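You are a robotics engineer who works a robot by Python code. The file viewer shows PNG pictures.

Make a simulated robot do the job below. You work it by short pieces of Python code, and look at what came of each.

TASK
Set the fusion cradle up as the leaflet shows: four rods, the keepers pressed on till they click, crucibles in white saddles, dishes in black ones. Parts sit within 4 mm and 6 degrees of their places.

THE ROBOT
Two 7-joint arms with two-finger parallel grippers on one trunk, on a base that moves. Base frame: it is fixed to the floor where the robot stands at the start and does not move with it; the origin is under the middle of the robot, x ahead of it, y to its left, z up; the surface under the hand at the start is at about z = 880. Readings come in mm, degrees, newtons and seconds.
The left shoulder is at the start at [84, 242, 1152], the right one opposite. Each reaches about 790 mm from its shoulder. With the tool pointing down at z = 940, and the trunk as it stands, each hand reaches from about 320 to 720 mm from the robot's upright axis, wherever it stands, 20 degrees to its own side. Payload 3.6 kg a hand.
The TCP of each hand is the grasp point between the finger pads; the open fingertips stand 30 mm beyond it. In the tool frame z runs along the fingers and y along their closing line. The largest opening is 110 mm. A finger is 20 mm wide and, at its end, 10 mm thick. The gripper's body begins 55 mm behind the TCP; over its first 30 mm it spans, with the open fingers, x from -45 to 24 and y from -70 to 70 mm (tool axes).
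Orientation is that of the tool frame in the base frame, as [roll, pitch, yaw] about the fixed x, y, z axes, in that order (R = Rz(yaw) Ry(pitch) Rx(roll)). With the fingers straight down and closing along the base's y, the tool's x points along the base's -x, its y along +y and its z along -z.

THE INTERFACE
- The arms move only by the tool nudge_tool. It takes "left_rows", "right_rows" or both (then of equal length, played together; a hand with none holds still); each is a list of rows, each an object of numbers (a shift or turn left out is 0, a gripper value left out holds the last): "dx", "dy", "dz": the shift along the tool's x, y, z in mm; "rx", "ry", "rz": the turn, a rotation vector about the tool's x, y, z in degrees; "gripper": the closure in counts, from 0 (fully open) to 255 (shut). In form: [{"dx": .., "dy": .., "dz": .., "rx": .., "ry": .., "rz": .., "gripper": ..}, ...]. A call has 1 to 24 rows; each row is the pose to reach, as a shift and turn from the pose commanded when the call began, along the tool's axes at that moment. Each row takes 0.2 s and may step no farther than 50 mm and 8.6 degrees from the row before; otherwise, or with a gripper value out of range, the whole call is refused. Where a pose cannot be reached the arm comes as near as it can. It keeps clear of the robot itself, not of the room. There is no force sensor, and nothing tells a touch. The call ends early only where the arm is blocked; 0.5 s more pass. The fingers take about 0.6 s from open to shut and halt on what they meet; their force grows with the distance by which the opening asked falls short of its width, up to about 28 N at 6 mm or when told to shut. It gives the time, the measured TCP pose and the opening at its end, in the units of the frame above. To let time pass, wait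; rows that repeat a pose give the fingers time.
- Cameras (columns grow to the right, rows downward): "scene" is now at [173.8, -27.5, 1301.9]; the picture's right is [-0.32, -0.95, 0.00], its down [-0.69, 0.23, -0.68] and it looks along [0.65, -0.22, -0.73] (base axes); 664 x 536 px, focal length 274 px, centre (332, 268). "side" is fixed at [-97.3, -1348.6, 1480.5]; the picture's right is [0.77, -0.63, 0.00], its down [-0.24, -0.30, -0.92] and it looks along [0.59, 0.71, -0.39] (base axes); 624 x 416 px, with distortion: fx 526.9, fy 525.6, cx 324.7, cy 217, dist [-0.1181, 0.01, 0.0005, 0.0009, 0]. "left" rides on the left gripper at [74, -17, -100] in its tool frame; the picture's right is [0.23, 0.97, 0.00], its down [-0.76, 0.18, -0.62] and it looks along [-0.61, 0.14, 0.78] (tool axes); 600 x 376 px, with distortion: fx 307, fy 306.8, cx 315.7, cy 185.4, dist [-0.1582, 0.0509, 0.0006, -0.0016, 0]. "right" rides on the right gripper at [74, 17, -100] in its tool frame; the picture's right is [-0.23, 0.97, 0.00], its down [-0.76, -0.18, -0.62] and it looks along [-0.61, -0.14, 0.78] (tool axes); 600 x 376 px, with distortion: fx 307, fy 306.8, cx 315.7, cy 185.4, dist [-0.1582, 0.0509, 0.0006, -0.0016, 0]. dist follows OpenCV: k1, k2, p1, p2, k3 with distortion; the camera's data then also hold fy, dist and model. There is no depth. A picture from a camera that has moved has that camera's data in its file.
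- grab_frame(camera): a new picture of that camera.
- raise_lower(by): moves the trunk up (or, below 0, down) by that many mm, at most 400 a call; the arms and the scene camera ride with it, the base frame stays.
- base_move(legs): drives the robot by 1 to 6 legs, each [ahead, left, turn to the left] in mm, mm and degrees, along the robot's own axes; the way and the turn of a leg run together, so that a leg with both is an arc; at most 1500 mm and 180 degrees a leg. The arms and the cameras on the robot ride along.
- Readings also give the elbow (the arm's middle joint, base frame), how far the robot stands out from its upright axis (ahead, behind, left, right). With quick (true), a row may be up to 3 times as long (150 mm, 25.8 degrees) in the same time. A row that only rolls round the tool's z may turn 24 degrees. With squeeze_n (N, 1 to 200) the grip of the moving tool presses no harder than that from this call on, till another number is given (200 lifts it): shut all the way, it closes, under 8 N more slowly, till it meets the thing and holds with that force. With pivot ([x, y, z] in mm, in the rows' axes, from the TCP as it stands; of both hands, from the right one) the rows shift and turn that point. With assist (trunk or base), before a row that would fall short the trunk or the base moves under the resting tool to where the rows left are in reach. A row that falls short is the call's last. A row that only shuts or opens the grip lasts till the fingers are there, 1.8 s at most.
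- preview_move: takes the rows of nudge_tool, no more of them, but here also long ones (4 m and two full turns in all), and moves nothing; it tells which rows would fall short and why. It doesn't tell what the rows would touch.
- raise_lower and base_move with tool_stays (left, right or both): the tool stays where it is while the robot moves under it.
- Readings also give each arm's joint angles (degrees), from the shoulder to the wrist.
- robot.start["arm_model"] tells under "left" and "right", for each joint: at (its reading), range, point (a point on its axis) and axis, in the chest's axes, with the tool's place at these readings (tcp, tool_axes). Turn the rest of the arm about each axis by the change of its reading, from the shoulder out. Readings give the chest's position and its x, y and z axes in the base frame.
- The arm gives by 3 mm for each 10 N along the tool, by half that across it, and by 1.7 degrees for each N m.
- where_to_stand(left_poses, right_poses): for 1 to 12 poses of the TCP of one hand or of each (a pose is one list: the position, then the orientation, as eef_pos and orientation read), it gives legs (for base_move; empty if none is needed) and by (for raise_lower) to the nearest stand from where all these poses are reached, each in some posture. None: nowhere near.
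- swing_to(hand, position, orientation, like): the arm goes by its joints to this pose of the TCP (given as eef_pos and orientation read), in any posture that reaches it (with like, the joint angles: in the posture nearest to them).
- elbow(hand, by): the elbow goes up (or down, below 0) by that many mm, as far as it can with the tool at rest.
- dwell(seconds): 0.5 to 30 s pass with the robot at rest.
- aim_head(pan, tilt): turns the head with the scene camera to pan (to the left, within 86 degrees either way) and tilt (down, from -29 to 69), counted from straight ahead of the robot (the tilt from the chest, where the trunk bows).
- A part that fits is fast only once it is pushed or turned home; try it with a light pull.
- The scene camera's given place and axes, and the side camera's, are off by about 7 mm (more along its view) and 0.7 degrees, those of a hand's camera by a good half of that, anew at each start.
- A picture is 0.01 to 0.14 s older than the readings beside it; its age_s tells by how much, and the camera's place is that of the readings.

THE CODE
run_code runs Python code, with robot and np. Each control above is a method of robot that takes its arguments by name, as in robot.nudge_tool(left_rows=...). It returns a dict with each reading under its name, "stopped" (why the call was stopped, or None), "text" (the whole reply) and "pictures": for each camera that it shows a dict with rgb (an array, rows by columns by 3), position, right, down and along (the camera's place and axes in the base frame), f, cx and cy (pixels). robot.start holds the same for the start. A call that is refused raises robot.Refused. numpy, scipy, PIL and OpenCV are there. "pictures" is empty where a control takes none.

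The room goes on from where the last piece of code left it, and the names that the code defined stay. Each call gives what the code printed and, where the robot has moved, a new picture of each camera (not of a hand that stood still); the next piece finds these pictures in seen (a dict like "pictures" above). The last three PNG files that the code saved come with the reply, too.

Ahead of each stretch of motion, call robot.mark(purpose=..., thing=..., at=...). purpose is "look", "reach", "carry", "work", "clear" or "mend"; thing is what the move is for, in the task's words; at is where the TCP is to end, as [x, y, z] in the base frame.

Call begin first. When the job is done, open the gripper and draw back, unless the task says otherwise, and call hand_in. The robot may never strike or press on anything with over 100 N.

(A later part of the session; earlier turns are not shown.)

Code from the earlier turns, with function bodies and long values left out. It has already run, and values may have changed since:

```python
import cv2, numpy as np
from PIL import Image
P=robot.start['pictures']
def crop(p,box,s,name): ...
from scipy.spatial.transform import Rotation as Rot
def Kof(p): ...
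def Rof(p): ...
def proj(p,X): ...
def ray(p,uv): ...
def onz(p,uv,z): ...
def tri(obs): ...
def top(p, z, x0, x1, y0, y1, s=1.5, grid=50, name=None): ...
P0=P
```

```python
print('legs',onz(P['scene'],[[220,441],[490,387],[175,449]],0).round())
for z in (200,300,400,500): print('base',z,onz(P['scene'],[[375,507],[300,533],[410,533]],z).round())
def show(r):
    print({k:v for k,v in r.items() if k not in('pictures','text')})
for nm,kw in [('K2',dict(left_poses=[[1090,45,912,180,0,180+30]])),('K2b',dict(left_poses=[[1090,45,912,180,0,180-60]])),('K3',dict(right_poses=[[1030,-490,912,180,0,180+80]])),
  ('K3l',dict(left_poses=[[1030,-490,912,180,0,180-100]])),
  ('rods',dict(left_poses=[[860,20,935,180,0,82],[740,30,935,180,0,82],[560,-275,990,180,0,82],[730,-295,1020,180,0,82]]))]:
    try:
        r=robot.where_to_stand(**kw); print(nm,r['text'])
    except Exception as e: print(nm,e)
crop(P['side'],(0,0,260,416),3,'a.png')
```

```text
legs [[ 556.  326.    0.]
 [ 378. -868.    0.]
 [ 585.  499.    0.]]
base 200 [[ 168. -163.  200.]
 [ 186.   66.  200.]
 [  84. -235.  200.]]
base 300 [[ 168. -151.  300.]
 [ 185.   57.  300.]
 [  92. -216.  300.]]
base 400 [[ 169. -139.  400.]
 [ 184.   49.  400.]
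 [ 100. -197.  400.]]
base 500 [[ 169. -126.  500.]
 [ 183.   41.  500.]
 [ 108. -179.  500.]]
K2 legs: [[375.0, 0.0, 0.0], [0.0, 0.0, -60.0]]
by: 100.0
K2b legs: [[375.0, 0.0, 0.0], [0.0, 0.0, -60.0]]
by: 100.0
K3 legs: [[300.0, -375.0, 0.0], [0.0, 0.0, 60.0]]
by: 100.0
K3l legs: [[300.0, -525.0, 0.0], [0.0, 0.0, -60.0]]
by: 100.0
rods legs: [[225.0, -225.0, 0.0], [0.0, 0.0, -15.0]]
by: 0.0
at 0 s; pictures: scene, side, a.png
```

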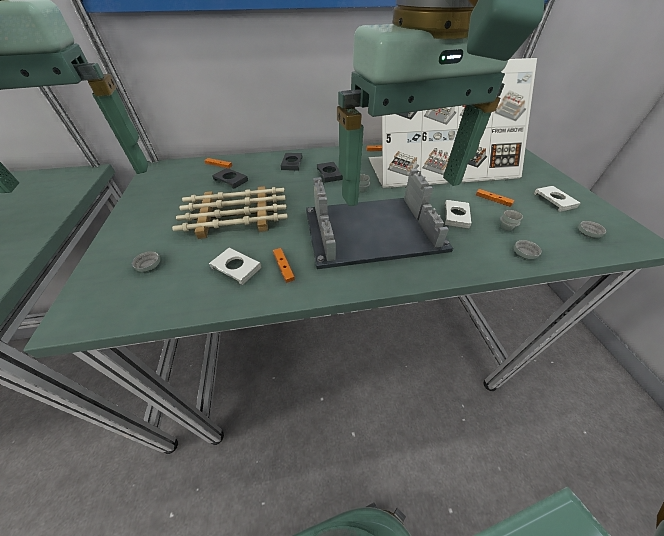

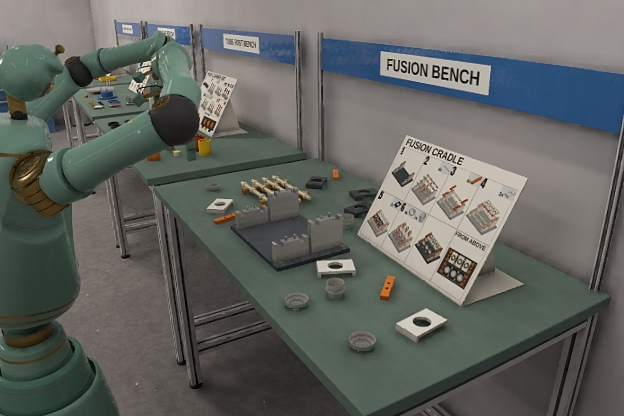

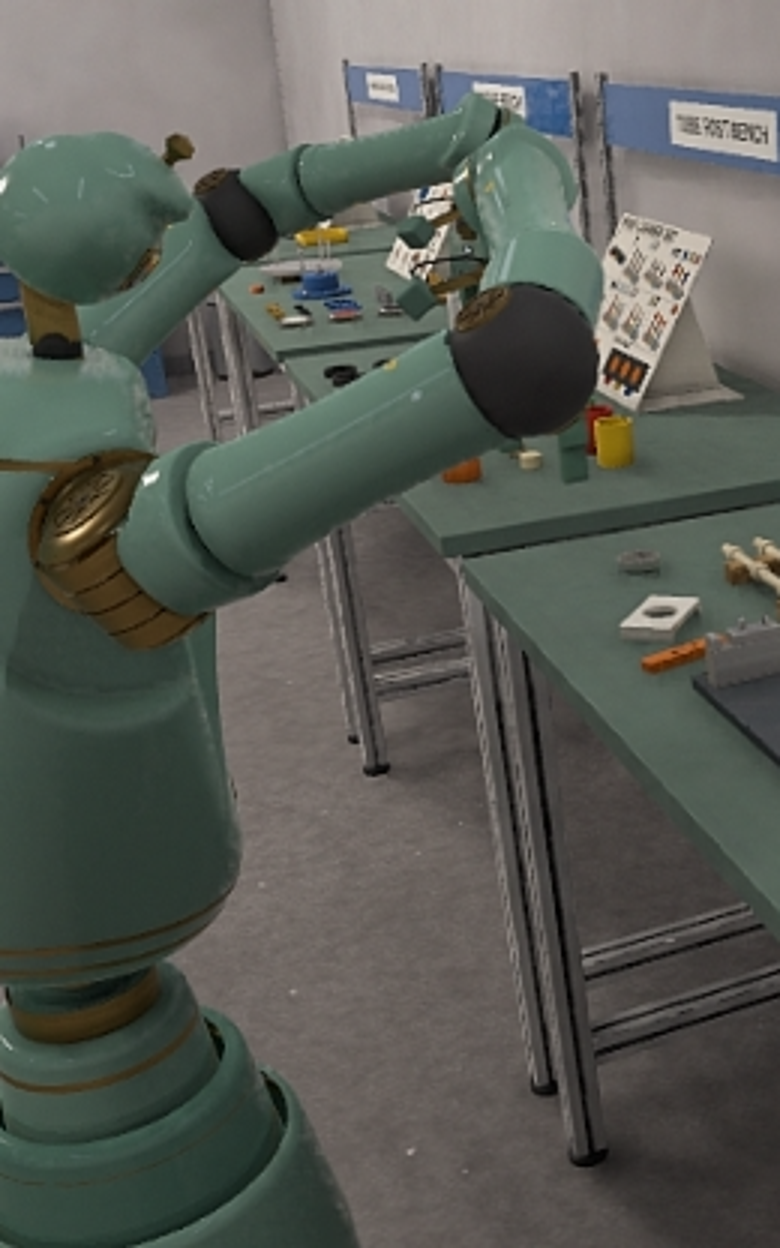

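```python
S,D,L,Rr=P0['scene'],P0['side'],P0['left'],P0['right']
def sc(x,y,box,s): return np.array([box[0]+(x+.5)/s-.5,box[1]+(y+.5)/s-.5])
bl=(350,125);bs=(370,50)
print('leaf BL',tri([(S,sc(80,826,bs,6)),(D,sc(45,662,bl,6))]))
print('leaf BR',tri([(S,sc(912,763,bs,6)),(D,sc(668,1087,bl,6))]))
print('leaf TR',tri([(S,sc(1001,49,bs,6)),(D,sc(1067,320,bl,6))]))
a=(120,140);b=(290,130);c=(190,160);l=(0,0)
print('K1 hole near',tri([(S,sc(823,634,a,5)),(L,sc(604,185,l,4))]))
print('K1 hole far',tri([(S,sc(807,595,a,5)),(L,sc(616,260,l,4))]))
print('plate FL top',tri([(S,sc(982,628,a,5)),(L,sc(418,96,l,4)),(D,sc(205,331,c,5))]))
print('plate FR top',tri([(S,sc(731,535,b,4.5)),(D,sc(437,542,c,5))]))
print('W1',tri([(S,sc(547,537,a,5)),(L,sc(903,499,l,4))]),tri([(S,sc(446,620,a,5)),(L,sc(1034,428,l,4))]),tri([(S,sc(606,703,a,5)),(L,sc(883,191,l,4))]),tri([(S,sc(703,613,a,5)),(L,sc(741,285,l,4))]))
print('rod1 left end',tri([(S,sc(262,441,a,5)),(L,sc(1176,780,l,4))]))
print('edge',onz(S,[[27,349],[300,305],[660,259]],880))
crop(Rr,(170,90,470,270),5,'a.png')
crop(L,(20,0,130,190),8,'b.png')
crop(D,(225,180,355,275),11,'c.png')
```

```text
leaf BL (array([ 799.48006408, -395.08032538,  881.67291133]), [array([0. , 0.1]), array([ 0.1, -0.1])])
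leaf BR (array([ 711.92469973, -808.92251736,  889.12088614]), [array([-0. , -0.5]), array([-0.3,  0.6])])
leaf TR (array([ 858.36100238, -834.82324144, 1148.73060343]), [array([-0.1,  0.5]), array([ 0.1, -0.6])])
K1 hole near (array([574.06030281, -61.57017757, 893.25405626]), [array([ 1. , -1.4]), array([ 2.6, -1.3])])
K1 hole far (array([598.49231004, -59.52112157, 892.89843932]), [array([ 0.8, -1.2]), array([ 2.1, -1.1])])
plate FL top (array([ 560.99047106, -125.77875108,  884.61336271]), [array([ 1.1, -0.2]), array([2.1, 0.1]), array([ 0. , -0.4])])
plate FR top (array([ 513.4856994 , -424.24061347,  886.84006006]), [array([-0.1, -0.8]), array([-0.5,  0.6])])
W1 (array([665.31296181,  41.14730472, 897.02539045]), [array([ 0.8, -0.9]), array([ 1.7, -0.9])]) (array([628.88657849,  84.09945076, 895.54470794]), [array([ 1.2, -1.2]), array([ 2.3, -1. ])]) (array([559.60065393,  27.1207207 , 897.00858877]), [array([ 0.8, -0.9]), array([ 1.6, -0.7])]) (array([597.99707004, -16.43910659, 896.50658695]), [array([ 0.9, -1.2]), array([ 2.1, -1. ])])
rod1 left end (array([764.83729733, 158.72976502, 904.58453506]), [array([ 0.8, -0.8]), array([ 1.4, -0.7])])
edge [[ 535.25900124  380.85256004  880.        ]
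 [ 476.40354196  -67.07918129  880.        ]
 [ 343.42073836 -836.74250638  880.        ]]
at 0 s; pictures: a.png, b.png, c.png
```

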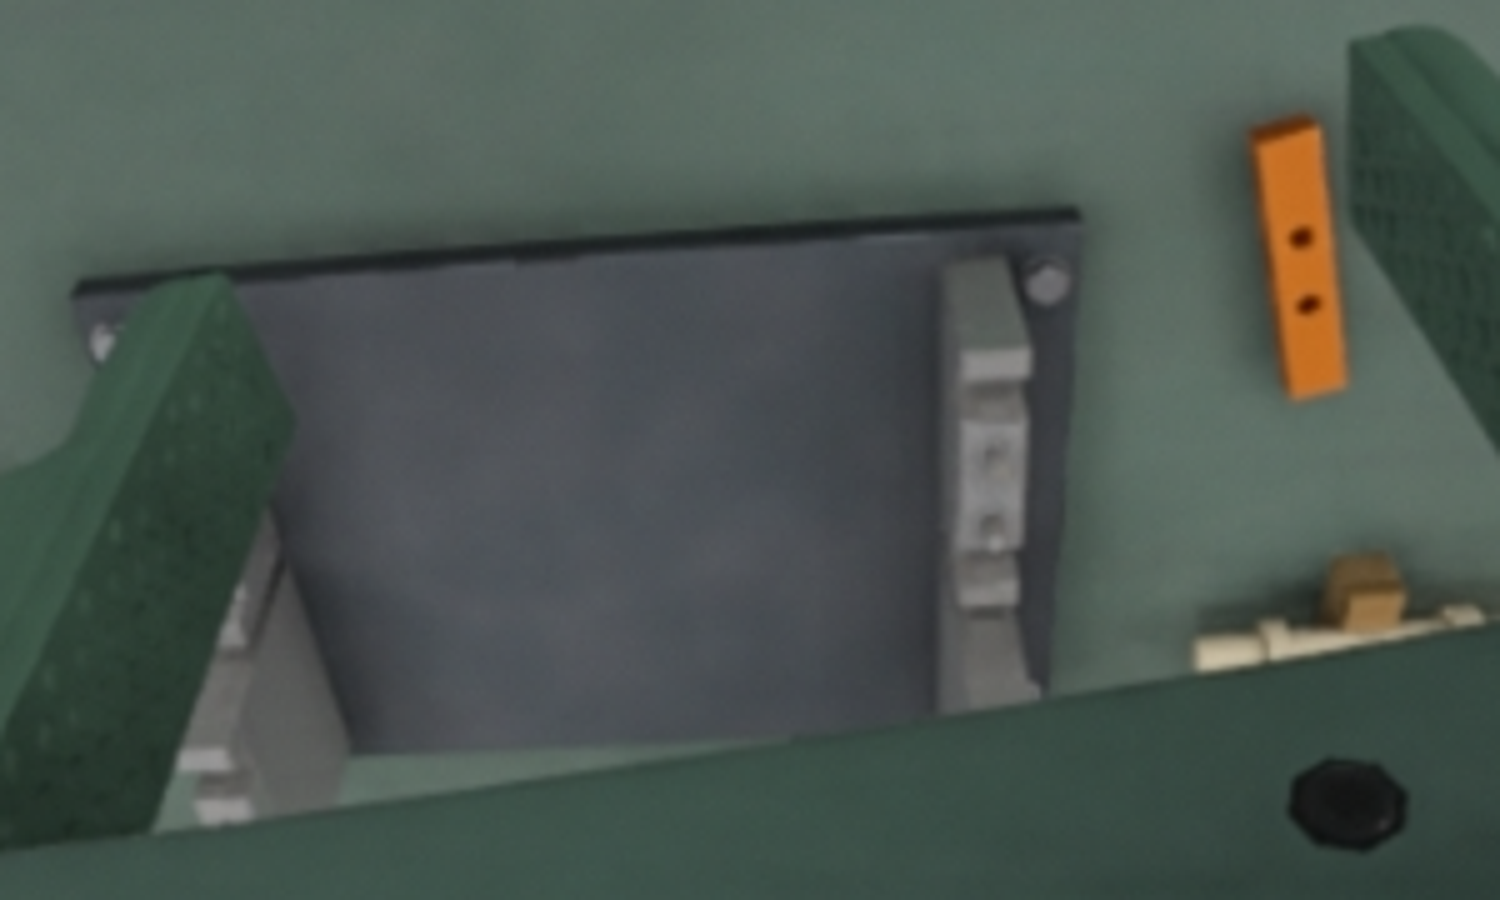

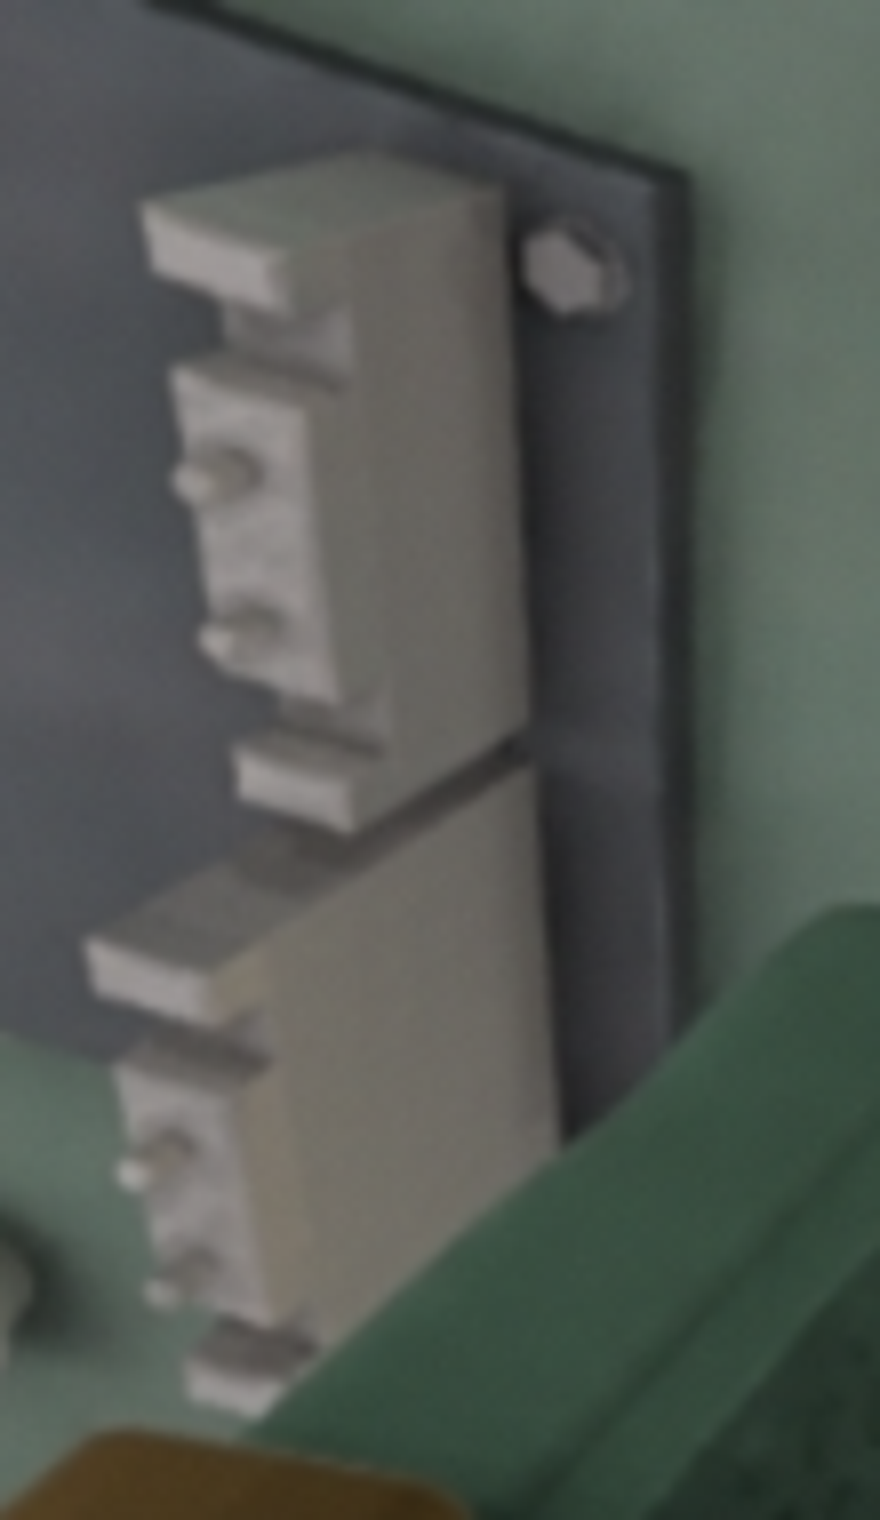

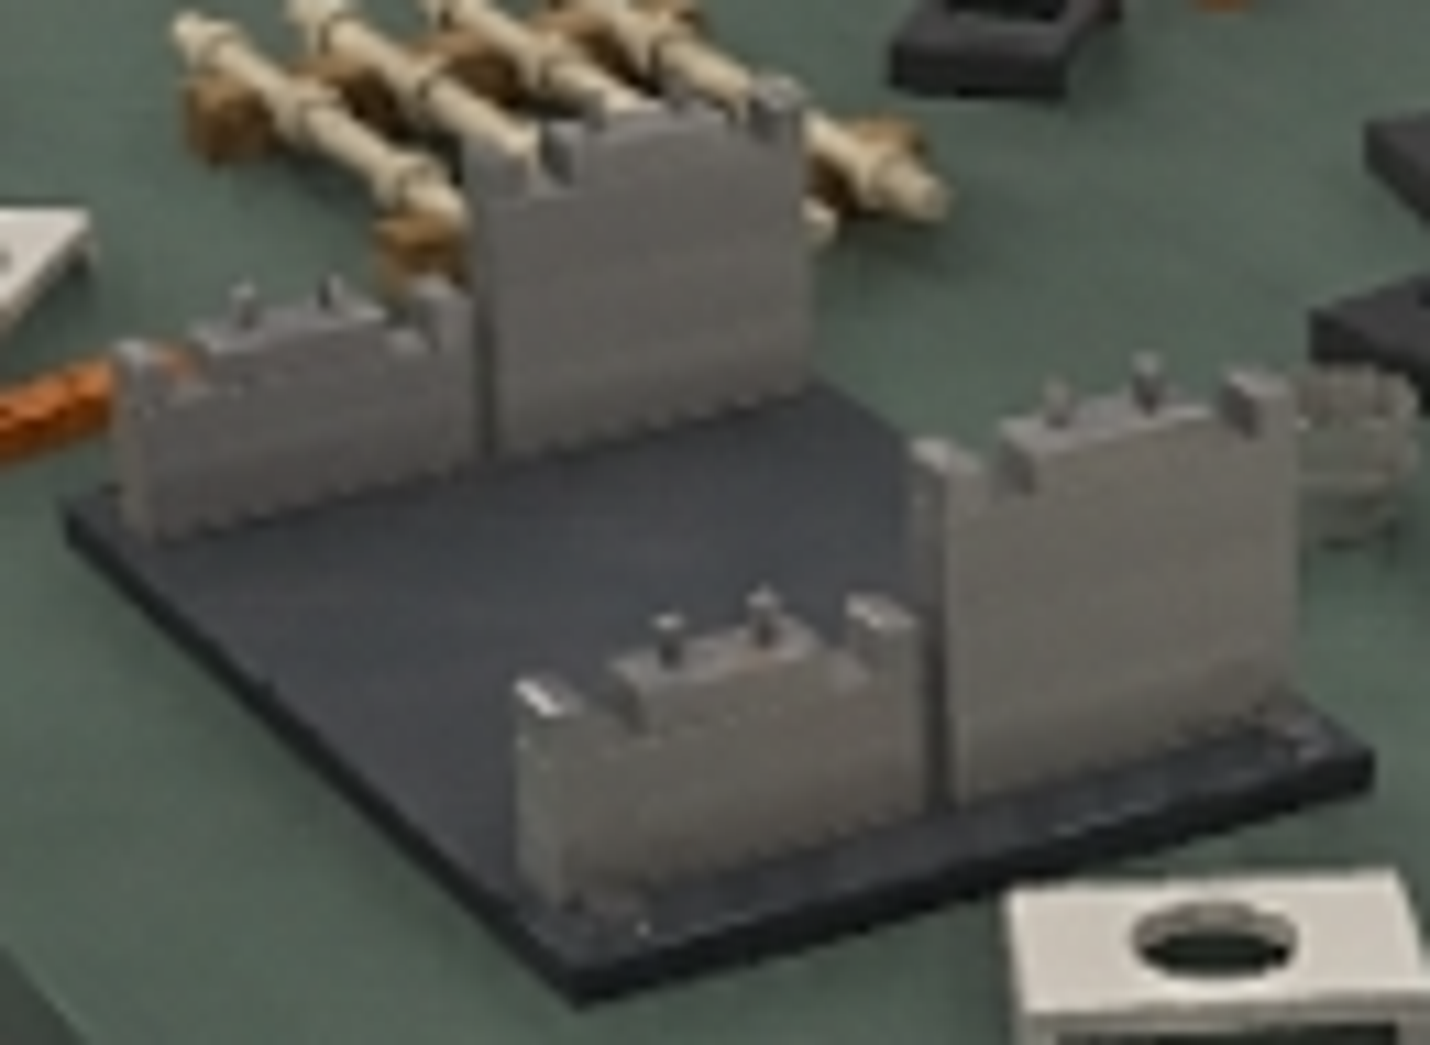

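```python
AM=robot.start['arm_model']
def rodr(a,th):
    a=np.asarray(a,float);a=a/np.linalg.norm(a);K=np.array([[0,-a[2],a[1]],[a[2],0,-a[0]],[-a[1],a[0],0]])
    return np.eye(3)+np.sin(th)*K+(1-np.cos(th))*K@K
def ortho(M):
    u,s,vt=np.linalg.svd(M);return u@vt
MOD={}
for h in AM:
    m=AM[h]; MOD[h]=dict(q0=np.array(m['at']),rng=np.array(m['range']),pt=np.array(m['point']),ax=np.array(m['axis'])/np.linalg.norm(m['axis'],axis=1)[:,None],tcp=np.array(m['tcp']),R=ortho(np.array(m['tool_axes']).T))
def fk(h,q,ch):
    m=MOD[h];R=ch[1].copy();t=ch[0].copy();pts=[];axs=[]
    for i in range(7):
        p=R@m['pt'][i]+t;a=R@m['ax'][i];pts.append(p);axs.append(a)
        Q=rodr(a,np.radians(q[i]-m['q0'][i]));R=Q@R;t=Q@(t-p)+p
    return R@m['tcp']+t,R@m['R'],np.array(pts),np.array(axs)
def chest_of(r): return np.array(r['chest position']),ortho(np.array(r['chest axes']).T)
CH0=chest_of(robot.start)
def Rz(d): return rodr([0,0,1],np.radians(d))
def chest_at(x,y,hd,dz=0):
    return Rz(hd)@(CH0[0]-[1.3,3.7,0])+[x,y,dz],Rz(hd)@CH0[1]
def Rdown(yaw,tilt=0,roll=0):
    # yaw: heading of the hand camera's look (tool -x); tilt>0: fingers lean toward that heading
    return Rz(yaw)@rodr([0,1,0],np.radians(-tilt))@rodr([1,0,0],np.radians(roll))@np.diag([-1.,1,-1])
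def ik(h,p,R,q,ch,it=60,marg=3):
    m=MOD[h];q=np.array(q,float);lo=m['rng'][:,0]+marg;hi=m['rng'][:,1]-marg
    for k in range(it):
        pp,RR,pts,axs=fk(h,q,ch)
        e=np.r_[p-pp,300*Rot.from_matrix(R@RR.T).as_rotvec()]
        if np.linalg.norm(e)<.3:break
        J=np.r_[np.cross(axs,pp-pts).T,300*axs.T]
        for _ in range(3):
            dq=np.degrees(J.T@np.linalg.solve(J@J.T+225*np.eye(6),e))
            bad=((q>=hi)&(dq>0))|((q<=lo)&(dq<0))
            if not bad.any():break
            J[:,bad]=0
        dq*=min(1,15/max(1e-9,abs(dq).max()))
        q=np.clip(q+dq,lo,hi)
    return q,np.linalg.norm(e)
for h in MOD:
    p,R,pts,_=fk(h,MOD[h]['q0'],CH0);print(p.round(1),R.round(2).tolist(),pts.round())
print(Rot.from_matrix(Rdown(0)).as_euler('xyz',degrees=True))
rng=np.random.default_rng(0)
def sols(h,p,R,ch,n=25):
    out=[]
    for i in range(n):
        q=rng.uniform(MOD[h]['rng'][:,0],MOD[h]['rng'][:,1]) if i else MOD[h]['q0']
        q,e=ik(h,np.array(p,float),R,q,ch)
        if e<1: out.append(q)
    return out
ch=chest_at(250,-210,-8)
for nm,h,p,yaw in [('rod','left',[800,20,935],-98),('rod','left',[800,20,935],82),('cr','left',[640,-285,1000],-98),('cr','left',[640,-285,1000],82)]:
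    print(nm,yaw)
    for q in sols(h,p,Rdown(yaw),ch,14): print('  ',q.round(),fk(h,q,ch)[2][3].round())
```

```text
[ 517.6  136.5 1184.5] [[-1.0, -0.0, 0.0], [-0.0, 1.0, -0.0], [0.0, -0.0, -1.0]] [[  84.  174. 1152.]
 [  84.  242. 1152.]
 [ 156.  282. 1198.]
 [ 335.  350. 1306.]
 [ 407.  293. 1337.]
 [ 518.  136. 1374.]
 [ 518.  136. 1319.]]
[ 406.8 -184.5 1171.2] [[-1.0, -0.0, -0.0], [-0.0, 1.0, -0.0], [0.0, -0.0, -1.0]] [[  84. -173. 1152.]
 [  84. -241. 1152.]
 [ 141. -306. 1188.]
 [ 291. -438. 1282.]
 [ 343. -364. 1317.]
 [ 407. -184. 1361.]
 [ 407. -184. 1306.]]
[180.   0. 180.]
rod -98
   [  78.   53.  -65.   99.  121. -123.   -6.] [ 593.  219. 1087.]
   [ -63.  127.   62.   99. -108.   88.  107.] [ 601.  216. 1200.]
   [  68.   49.  -50.   99. -159.  136.   79.] [ 591.  207. 1052.]
   [  75.   52.  -60.   99.  121. -126.   -4.] [ 593.  216. 1075.]
   [-41. 144.  25.  99. 138. -60. -41.] [ 607.  156. 1293.]
   [-46. 138.  34.  99. -85.  68. 109.] [ 605.  179. 1269.]
rod 82
   [ 119.   52. -121.   99.  124.  -86.  157.] [ 601.  214. 1206.]
   [  90.   55.  -81.   99.  121. -111.  169.] [ 596.  225. 1121.]
   [  59.   42.  -34.   99.  130. -157. -167.] [ 589.  182. 1010.]
   [ 132.   45. -141.   99.  130.  -72.  149.] [ 604.  189. 1255.]
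   [-63. 127.  62.  99. 124. -88. 158.] [ 600.  216. 1200.]
cr -98
   [  98.   10.  -81.  106.  133. -123.   48.] [ 678.   -2. 1144.]
   [  85.    7.  -68.  106. -160.  149.  124.] [ 669.  -18. 1082.]
   [  89.    8.  -72.  106. -150.  139.  132.] [ 674.  -11. 1102.]
   [  92.    9.  -74.  106. -144.  134.  135.] [ 675.   -8. 1113.]
cr 82
   [  94.    9.  -77.  106. -140.  130.  -42.] [ 677.   -6. 1123.]
   [ 123.    9. -106.  106.  -97.   87.  -24.] [ 657.   -6. 1264.]
   [  89.    8.  -72.  106. -151.  140.  -49.] [ 673.  -12. 1099.]
   [ 116.   10.  -99.  106. -106.   96.  -26.] [ 668.    0. 1232.]
   [ 154.  -11. -137.  106.  -39.   50.  -42.] [ 550.  -89. 1383.]
at 0 s; pictures: none, as the robot has not moved
```

```python
O=np.array([640,-285,0.]);HB=-8.3
def B2W(u,v,z=0): return O+Rz(HB)@np.array([u,v,z],float)
def W2B(p): return Rz(-HB)@(np.array(list(p)+[0]*(3-len(p)),float)-O)
def stand(u,v,t,dz=0):
    p=B2W(u,v);return chest_at(p[0],p[1],HB+t,dz)
SEED={'left':[[100,40,-90,90,130,-110,60],[120,20,-100,60,130,-90,60],[100,70,-90,125,120,-110,0],[110,30,-100,40,120,-100,140]],
      'right':[[100,40,-90,90,-130,110,-100],[120,20,-100,60,-130,90,-60],[100,70,-90,125,-120,110,0]]}
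def feas(h,p,R,ch):
    best=None
    for s in SEED[h]:
        q,e=ik(h,np.array(p,float),R,s,ch,it=40)
        if e<1 and np.sign(q[5])==np.sign(s[5]): return q
    return None
items=[('rod1','left',(748,25,930),-98,0),('rod4','left',(860,20,930),-98,0),('cr_f','left',B2W(-85,0,970),-98,0),('cr_b','left',B2W(85,0,1010),-98,0),
('K1','left',(586,-60,912),5,0),('LL','left',B2W(-52,125,980),-8,0),('LH','left',B2W(52,125,1020),-8,0),('RH','left',B2W(52,-125,1020),-8,0),
('K2','left',(1095,40,912),47,0),('K2t','left',(1095,40,912),47,35),('K3t','left',(1035,-490,912),-100,35),
('W1','left',(613,34,915),39,0),('B1','left',(975,15,915),35,0),('B2','left',(1025,-175,915),-25,0),('B2t','left',(1025,-175,915),-25,30),('B3','left',(925,-268,915),-2,0),
('bl','left',B2W(-52,70,980),-8,0),('blt','left',B2W(-52,70,980),-8,30),('br','left',B2W(-52,-70,980),-8,0),('D1','left',(680,210,915),0,0),
('K4','right',(650,-645,912),30,0),('RL','right',B2W(-52,-125,980),-8,0),('W2','right',(620,-505,915),-35,0),('W3','right',(600,-795,915),0,0),('D3','right',(465,-765,915),-30,0),('D2','right',(460,-570,915),-20,0),('C2','right',(820,-335,930),-8,0),('wc','right',B2W(52,0,1020),-8,0)]
for st in [(-400,60,0),(-400,0,0),(-400,100,-15),(-400,100,-30),(-400,150,-45),(-400,-50,-45)]:
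    ch=stand(*st);print(st)
    print('  no:',[n for n,h,p,y,t in items if feas(h,p,Rdown(y,t),ch) is None])
```

```text
(-400, 60, 0)
  no: ['K1', 'RH', 'K2', 'K2t', 'K3t', 'W1', 'B1', 'B2', 'B2t', 'B3', 'W3', 'D3', 'D2']
(-400, 0, 0)
  no: ['K1', 'K2', 'K2t', 'K3t', 'B1', 'B2', 'B3', 'blt', 'W3', 'D2']
(-400, 100, -15)
  no: ['K1', 'K2', 'K2t', 'K3t', 'W1', 'B2', 'D3', 'C2']
(-400, 100, -30)
  no: ['K1', 'LL', 'K2', 'K3t', 'W1', 'bl', 'blt', 'D3', 'C2']
(-400, 150, -45)
  no: ['rod1', 'K1', 'LL', 'K3t', 'W1', 'bl', 'blt', 'D1', 'K4', 'W3', 'C2', 'wc']
(-400, -50, -45)
  no: ['cr_f', 'K1', 'LL', 'LH', 'K2', 'K3t', 'W1', 'bl', 'blt', 'br', 'RL', 'C2', 'wc']
at 0 s; pictures: none, as the robot has not moved
```

```python
SEED={'left':[[100,40,-90,90,130,-110,j] for j in (60,-60,150)]+[[120,20,-100,50,130,-90,40],[100,70,-90,125,120,-110,0]],
      'right':[[100,40,-90,90,-130,110,j] for j in (-60,60,-150)]+[[120,20,-100,50,-130,90,-40],[100,70,-90,125,-120,110,0]]}
for st in [(-400,30,0),(-400,30,-15)]:
    ch=stand(*st);print(st)
    for n,h,p,y,t in items:
        o=[]
        for yy,tt in ((y,t),(y-180,-t)):
            q=feas(h,p,Rdown(yy,tt),ch);o.append(None if q is None else q.round().astype(int).tolist())
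        print('  ',n,o)
```

```text
(-400, 30, 0)
   rod1 [[86, 61, -78, 112, 120, -112, -2], [113, 59, -112, 112, 120, -93, 169]]
   rod4 [[87, 45, -74, 80, 118, -116, -17], [108, 45, -108, 80, 126, -93, 152]]
   cr_f [[101, 7, -89, 119, 127, -110, 58], [92, 6, -82, 119, 130, -124, -115]]
   cr_b [[101, 6, -83, 84, 132, -121, 29], [139, -6, -133, 84, 161, -70, 169]]
   K1 [None, None]
   LL [[113, 32, -99, 131, 127, -97, 127], [87, 31, -73, 131, 137, -133, -33]]
   LH [[115, 30, -98, 108, 135, -104, 110], [90, 27, -67, 108, 142, -142, -45]]
   RH [[114, -17, -97, 63, 140, -105, 112], [92, -20, -66, 63, 125, -142, -47]]
   K2 [None, None]
   K2t [None, None]
   K3t [None, None]
   W1 [None, None]
   B1 [None, None]
   B2 [None, None]
   B2t [[90, 3, -75, 22, 90, -66, 20], [89, 2, -69, 22, 84, -67, -160]]
   B3 [None, None]
   bl [[114, 21, -99, 125, 127, -95, 131], [88, 20, -75, 125, 136, -133, -28]]
   blt [[117, 13, -104, 140, 104, -109, 163], [95, 15, -88, 140, 117, -142, -5]]
   br [[114, -5, -98, 100, 130, -94, 132], [88, -6, -77, 100, 131, -135, -26]]
   D1 [[95, 93, -94, 116, 116, -98, 62], [70, 93, -70, 116, 116, -96, -119]]
   K4 [[79, 70, -73, 106, -132, 108, 143], [88, 70, -84, 106, -128, 103, -35]]
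   RL [[109, 45, -95, 136, -118, 104, -122], [86, 42, -71, 136, -139, 131, 43]]
   W2 [[100, 59, -100, 124, -125, 98, -118], [75, 58, -70, 124, -142, 118, 50]]
   W3 [[79, 83, -75, 91, -124, 101, 148], [87, 83, -84, 91, -123, 100, -31]]
   D3 [[45, 112, -60, 118, -104, 72, -169], [84, 108, -87, 118, -118, 91, 5]]
   D2 [None, None]
   C2 [[102, 10, -100, 65, -115, 99, -156], [90, 9, -78, 65, -142, 116, 14]]
   wc [[112, 18, -93, 100, -113, 107, -133], [95, 16, -74, 100, -141, 133, 34]]
(-400, 30, -15)
   rod1 [[86, 88, -82, 124, 118, -103, -6], [16, 67, 2, 124, 128, -139, -169]]
   rod4 [[85, 73, -77, 97, 120, -108, -17], [109, 73, -107, 97, 121, -98, 158]]
   cr_f [[103, 23, -90, 133, 126, -108, 69], [94, 23, -83, 133, 130, -120, -104]]
   cr_b [[103, 29, -85, 103, 134, -118, 39], [95, 28, -74, 103, 136, -131, -133]]
   K1 [None, None]
   LL [None, None]
   LH [[119, 53, -100, 124, 136, -107, 119], [90, 51, -66, 124, 144, -136, -41]]
   RH [[116, 6, -100, 85, 138, -101, 124], [93, 4, -70, 85, 134, -139, -33]]
   K2 [None, None]
   K2t [None, None]
   K3t [None, None]
   W1 [None, None]
   B1 [[98, 52, -96, 55, 124, -99, 92], [82, 51, -63, 55, 111, -114, -82]]
   B2 [None, None]
   B2t [[86, 40, -78, 64, 86, -71, 45], [81, 39, -68, 64, 82, -76, -136]]
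   B3 [[97, 20, -95, 50, 123, -101, 82], [85, 18, -63, 50, 105, -119, -91]]
   bl [[116, 39, -102, 139, 126, -96, 142], [89, 39, -75, 139, 136, -128, -20]]
   blt [None, None]
   br [[116, 12, -101, 115, 128, -92, 143], [90, 12, -77, 115, 133, -130, -16]]
   D1 [[99, 120, -99, 121, 115, -98, 54], [89, 120, -93, 121, 115, -91, -128]]
   K4 [[85, 43, -76, 90, -139, 114, 135], [91, 44, -86, 90, -131, 107, -41]]
   RL [[109, 25, -95, 121, -116, 102, -131], [89, 23, -75, 121, -141, 131, 33]]
   W2 [[101, 35, -99, 109, -122, 97, -124], [81, 34, -75, 109, -146, 123, 40]]
   W3 [[84, 55, -73, 77, -136, 111, 141], [90, 56, -83, 77, -129, 106, -36]]
   D3 [[139, 76, -144, 110, -112, 86, -169], [82, 81, -78, 110, -127, 102, 4]]
   D2 [[104, 67, -105, 140, -128, 97, -140], [77, 67, -75, 140, -138, 113, 31]]
   C2 [None, None]
   wc [[112, -4, -94, 81, -111, 106, -145], [98, -5, -76, 81, -141, 130, 23]]
at 0 s; pictures: none, as the robot has not moved
```

```python
ST=dict(robot.start)
LOG=[]   # pictures with the readings beside them
def upd(r):
    for k,v in r.items():
        if k!='pictures': ST[k]=v
    if r.get('stopped'): print('STOPPED:',r['stopped'])
    return r
def pose(h,r=None):
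    r=r or ST
    return np.array(r[h+'_eef_pos'],float),Rot.from_euler('xyz',r[h+'_orientation'],degrees=True).as_matrix()
def snap(cam,tag=''):
    r=robot.grab_frame(camera=cam);upd(r)
    p=dict(r['pictures'][cam]);p['cam']=cam;p['tag']=tag;p['st']={k:v for k,v in ST.items() if k not in('pictures','arm_model','text')}
    p['id']=len(LOG);LOG.append(p);return p
for k,p in P0.items():
    p=dict(p);p['cam']=k;p['tag']='start';p['st']={a:b for a,b in robot.start.items() if a not in('pictures','arm_model','text')};p['id']=len(LOG);LOG.append(p)
def leg_to(x,y,hd):
    x0,y0,h0=ST['robot x, y, heading'];d=(Rz(-h0)@np.array([x-x0,y-y0,0]))[:2];th=np.radians(hd-h0)
    V=np.eye(2) if abs(th)<1e-4 else np.array([[np.sin(th),-(1-np.cos(th))],[1-np.cos(th),np.sin(th)]])/th
    a=np.linalg.solve(V,d);return [float(a[0]),float(a[1]),float(hd-h0)]
def brief():
    for h in('left','right'): print(h,ST[h+'_eef_pos'],ST[h+'_orientation'],'w',ST[h+'_width'],'q',ST[h+'_joint angles'],'el',ST[h+'_elbow'])
    print('t',ST['time'],'base',ST['robot x, y, heading'],'chest',ST['chest position'])
p=B2W(-450,40);lg=leg_to(p[0],p[1],HB);print(lg)
robot.mark(purpose='reach',thing='rods',at=[740,-120,1183])
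r=upd(robot.base_move(legs=[lg]));print(r['text']);print(r['pictures'].keys())
robot.mark(purpose='look',thing='fusion cradle',at=list(ST['left_eef_pos']))
r=upd(robot.aim_head(pan=0,tilt=40));print(r['text'])
```

```text
[212.1780175165673, -169.40912353639305, -8.3]
time: 3.5
left_eef_pos: [726.3, -125.4, 1183.6]
left_orientation: [180.0, 0.0, 171.8]
left_width: 109.9
left_joint angles: [132.6, 25.5, -98.4, 79.7, 162.3, -126.0, 99.3]
left_elbow: [575.4, 112.7, 1307.4]
right_eef_pos: [570.6, -425.9, 1169.8]
right_orientation: [179.9, -0.1, 171.9]
right_width: 110.1
right_joint angles: [132.3, 44.2, -89.0, 111.0, -106.0, 129.3, -156.0]
right_elbow: [421.1, -660.0, 1282.1]
trunk travel left (down, up): [-268.0, 495.0]
robot x, y, heading: [196.7, -185.4, -8.2]
stands out: [571.0, 297.0, 421.0, 500.0]
chest position: [258.5, -194.7, 1155.4]
chest axes: [[0.974, -0.1411, -0.1773], [0.1433, 0.9897, -0.0004], [0.1756, -0.025, 0.9842]]
head pan, tilt: [-18.7, 46.9]
dict_keys([])
time: 4.7
left_eef_pos: [726.7, -125.9, 1183.3]
left_orientation: [180.0, -0.1, 171.8]
left_width: 109.9
left_joint angles: [132.6, 25.5, -98.4, 79.7, 162.3, -126.0, 99.3]
left_elbow: [575.4, 112.7, 1307.4]
right_eef_pos: [571.0, -426.4, 1169.4]
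right_orientation: [179.9, -0.1, 171.9]
right_width: 110.1
right_joint angles: [132.3, 44.2, -89.0, 111.0, -106.0, 129.3, -156.0]
right_elbow: [421.1, -660.0, 1282.1]
trunk travel left (down, up): [-268.0, 495.0]
robot x, y, heading: [196.6, -185.2, -8.2]
stands out: [572.0, 297.0, 420.0, 500.0]
chest position: [258.8, -195.1, 1155.3]
chest axes: [[0.9739, -0.141, -0.1779], [0.1433, 0.9897, 0.0], [0.1761, -0.0255, 0.984]]
head pan, tilt: [0.1, 40.0]
at 5 s; pictures: scene, right, left, side
```

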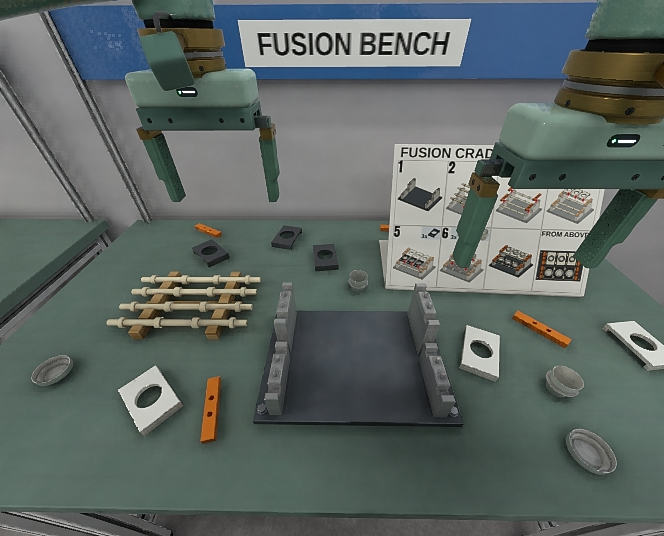

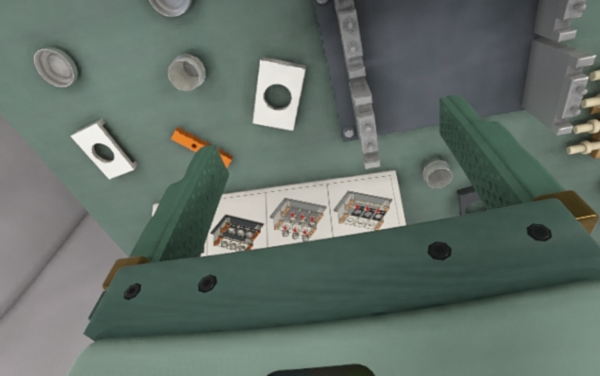

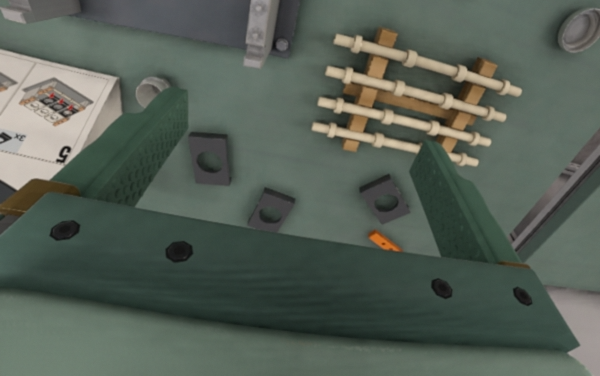

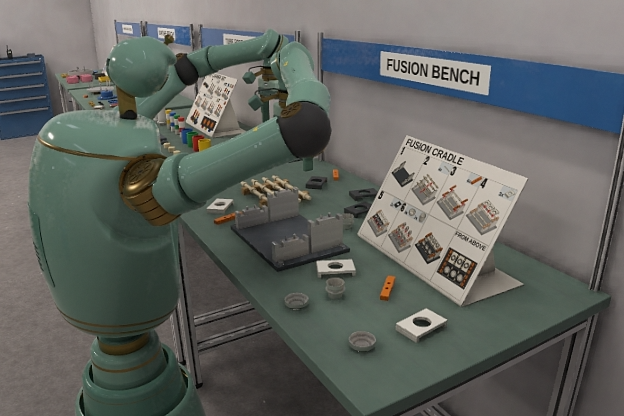

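```python
S1=snap('scene','A');L1=snap('left','A');R1=snap('right','A');D1=snap('side','A')
for p in (S1,L1,R1): print(p['position'],p['along'],p['st']['left_eef_pos'],p['st']['right_eef_pos'])
crop(S1,(375,135,615,305),6,'a.png')
crop(S1,(240,260,480,440),6,'b.png')
im=Image.fromarray(R1['rgb']).crop((200,160,420,270)).rotate(180).resize((1540,770),Image.BICUBIC);im.save('c.png')
```

```text
[ 377.2 -211.9 1312.6] [ 0.7576 -0.1085 -0.6436] [726.7, -125.9, 1183.3] [571.0, -426.4, 1169.4]
[ 651.6 -130.9 1285. ] [ 0.6199  0.0545 -0.7828] [726.7, -125.9, 1183.3] [571.0, -426.4, 1169.4]
[ 500.1 -399.8 1270.4] [ 0.5803 -0.2254 -0.7826] [726.7, -125.9, 1183.3] [571.0, -426.4, 1169.4]
at 5 s; pictures: a.png, b.png, c.png
```

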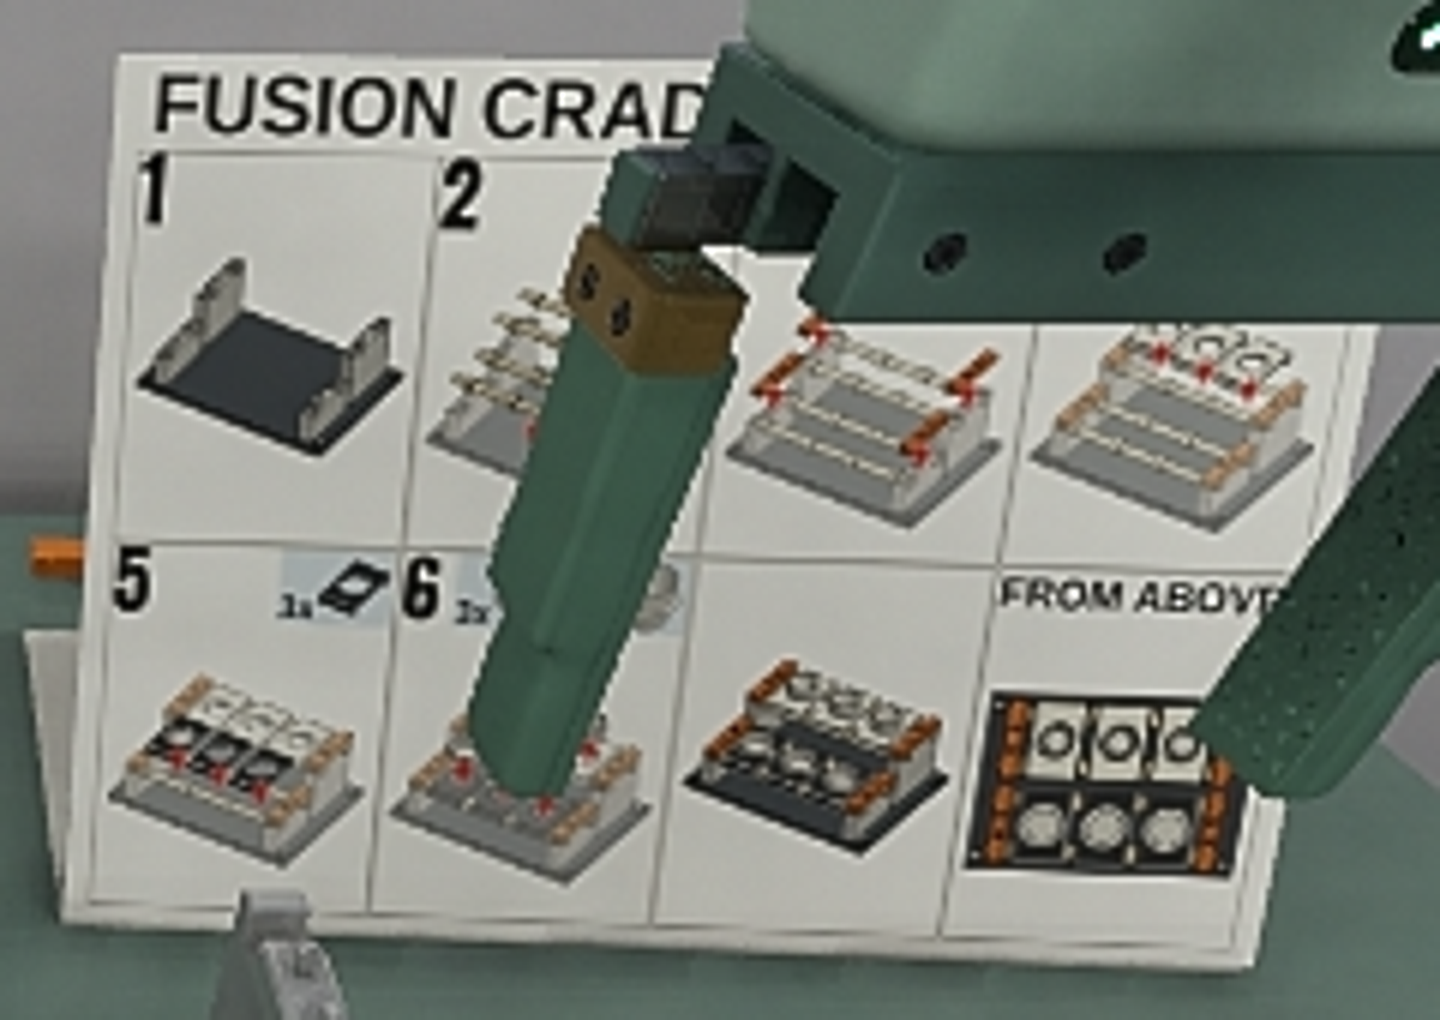

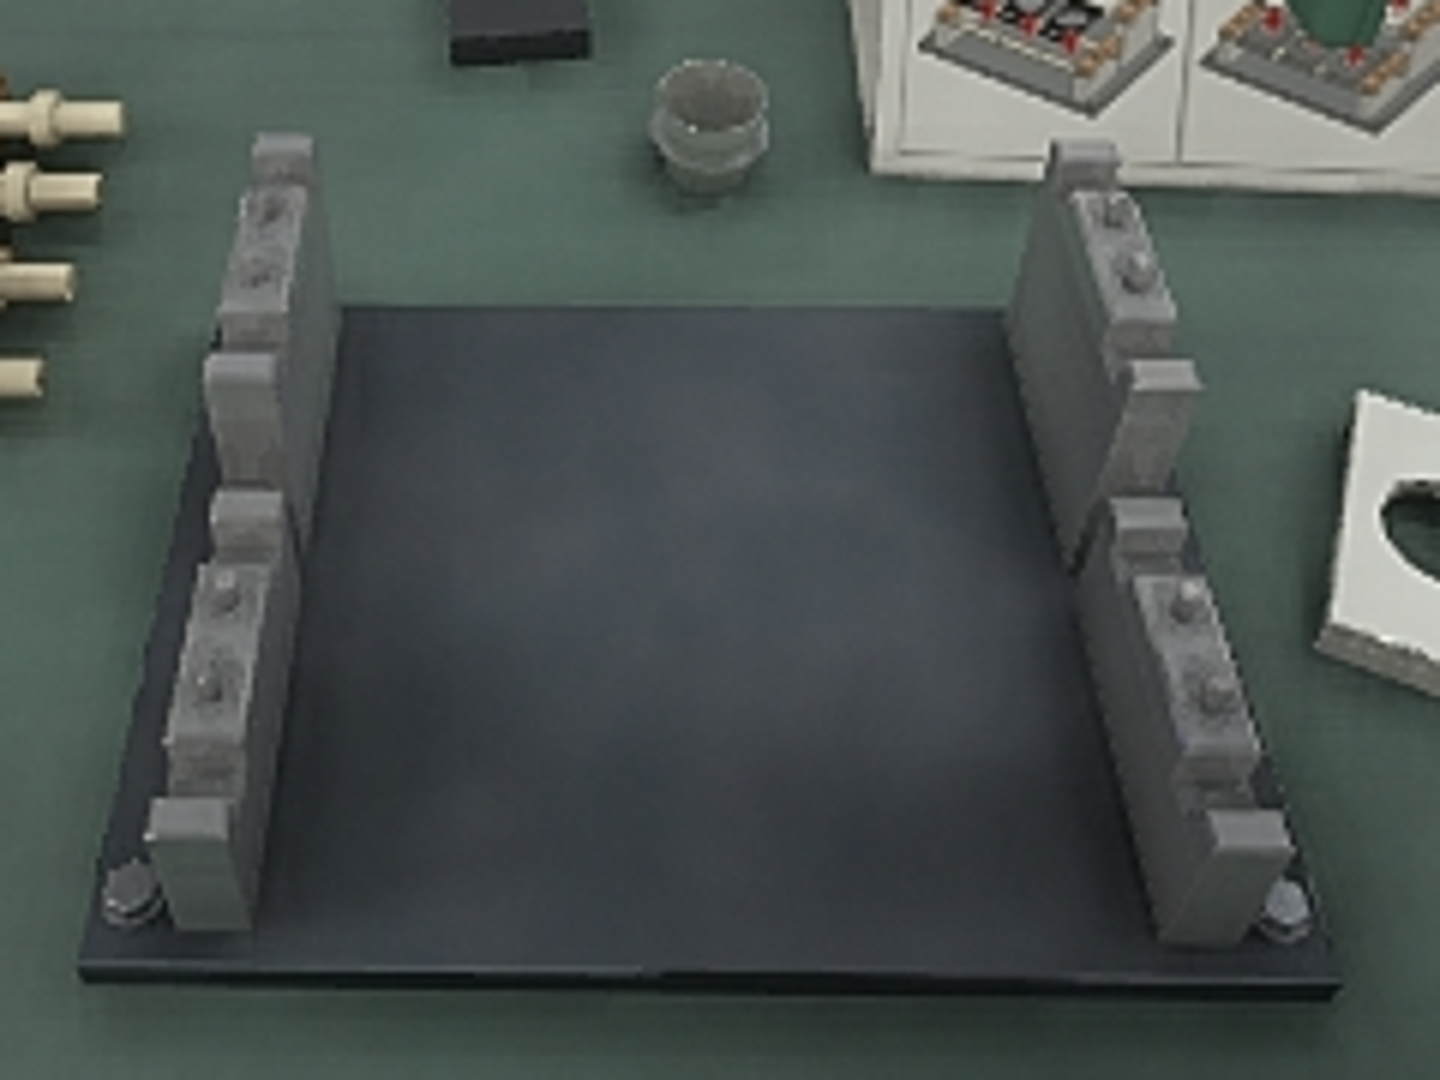

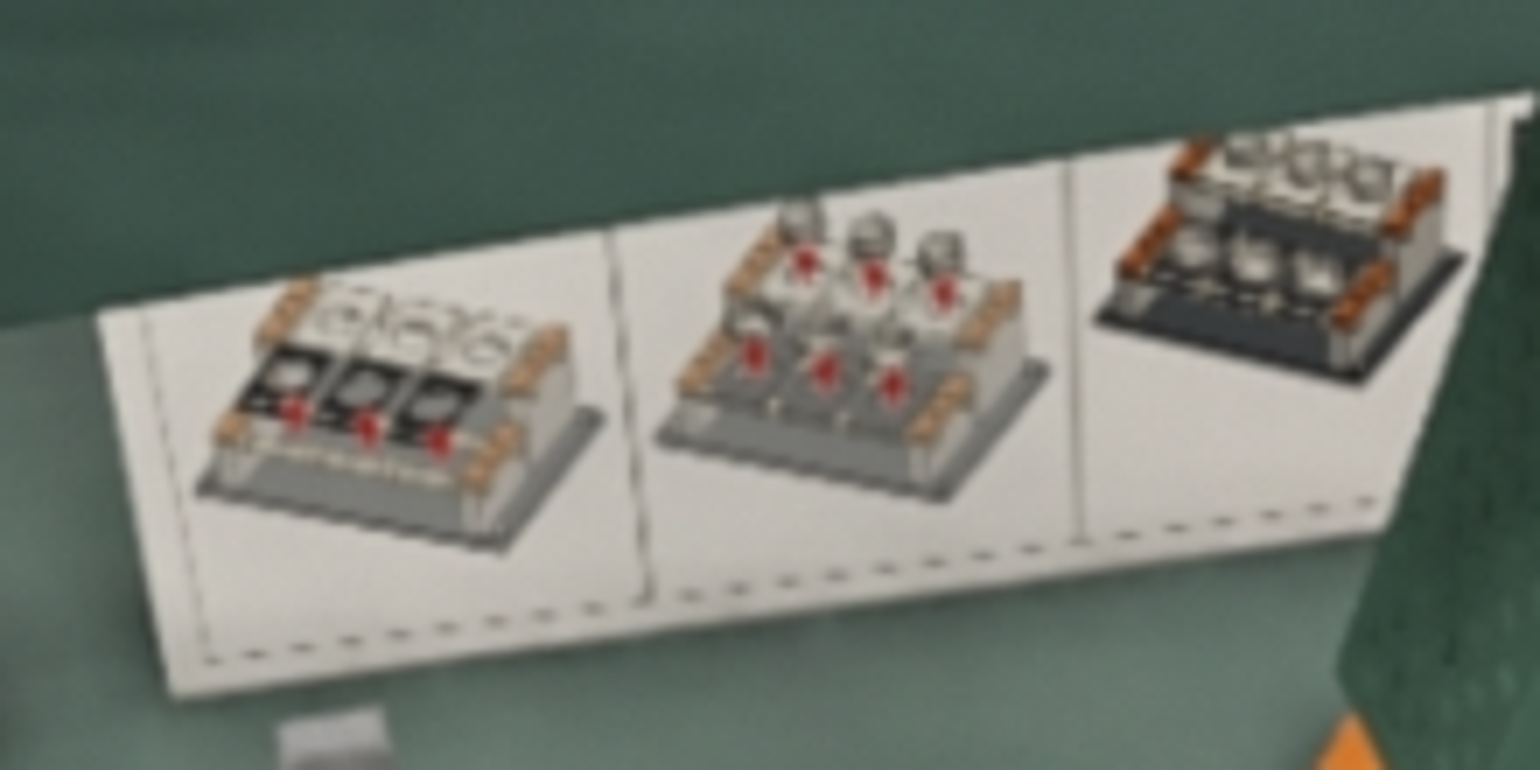

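```python
b1=(240,260);lb=(20,0);dc=(225,180);ra=(170,90)
def T(*o):
    X,r=tri([(p,sc(x,y,bx,s)) for p,x,y,bx,s in o]);return W2B(X).round(1),np.abs(r).max()
for nm,s_,l_ in [('LL0 outer',(148,840),(278,250)),('LL0 inner',(226,840),(141,205)),('LL1 outer',(155,800),(285,310)),('LL2 outer',(168,742),(303,410)),('LL2 in',(238,742),(170,372)),('LL3 outer',(200,565),(337,700)),('LL4',(213,520),(352,790)),('LL5',(217,491),(354,830)),
  ('LH0',(207,383),(208,975)),('LH0in',(275,383),(84,940)),('LH1',(210,353),(215,1020)),('LH2',(222,314),(232,1100)),('LH3',(245,187),(275,1320)),('plate',(80,962),(655,185)),('wallfoot',(175,928),(500,188))]:
    print(nm,T((S1,*s_,b1,6),(L,*l_,lb,8)))
print('RL0 outer',T((S1,1291,852,b1,6),(D,552,712,dc,11)))
print('RH5 outer',T((S1,1116,143,b1,6),(D,1297,385,dc,11)))
print('plate FR',T((S1,1341,985,b1,6),(D,582,982,dc,11)))
crop(R1,(300,0,400,180),8,'a.png');crop(R1,(500,0,600,170),8,'b.png');crop(L1,(230,0,540,180),5,'c.png')
```

```text
LL0 outer (array([-101.2,  124.8,  945.8]), np.float64(3.3))
LL0 inner (array([-101. ,  107.6,  945.6]), np.float64(3.5))
LL1 outer (array([-92.8, 124.8, 946.1]), np.float64(2.9))
LL2 outer (array([-78.5, 124.7, 944.8]), np.float64(2.9))
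LL2 in (array([-78.9, 108.2, 946.5]), np.float64(3.3))
LL3 outer (array([-32.9, 125. , 945.5]), np.float64(2.2))
LL4 (array([-17.3, 124.5, 943.4]), np.float64(2.8))
LL5 (array([ -9.9, 124.5, 944.4]), np.float64(2.2))
LH0 (array([ -1.2, 124. , 978.6]), np.float64(2.4))
LH0in (array([ -1.4, 106.5, 979.1]), np.float64(2.5))
LH1 (array([  6.8, 124.4, 979.7]), np.float64(1.8))
LH2 (array([ 21.9, 123.9, 978.3]), np.float64(2.2))
LH3 (array([ 67.1, 124.2, 979.3]), np.float64(1.1))
plate (array([-108.1,  147.5,  896.3]), np.float64(2.5))
wallfoot (array([-101.3,  125.7,  899.4]), np.float64(2.8))
RL0 outer (array([ -99.2, -131.8,  937.2]), np.float64(3.0))
RH5 outer (array([  92.3, -133.7,  974. ]), np.float64(1.1))
plate FR (array([-106.9, -156.4,  884.5]), np.float64(3.2))
at 5 s; pictures: a.png, b.png, c.png
```

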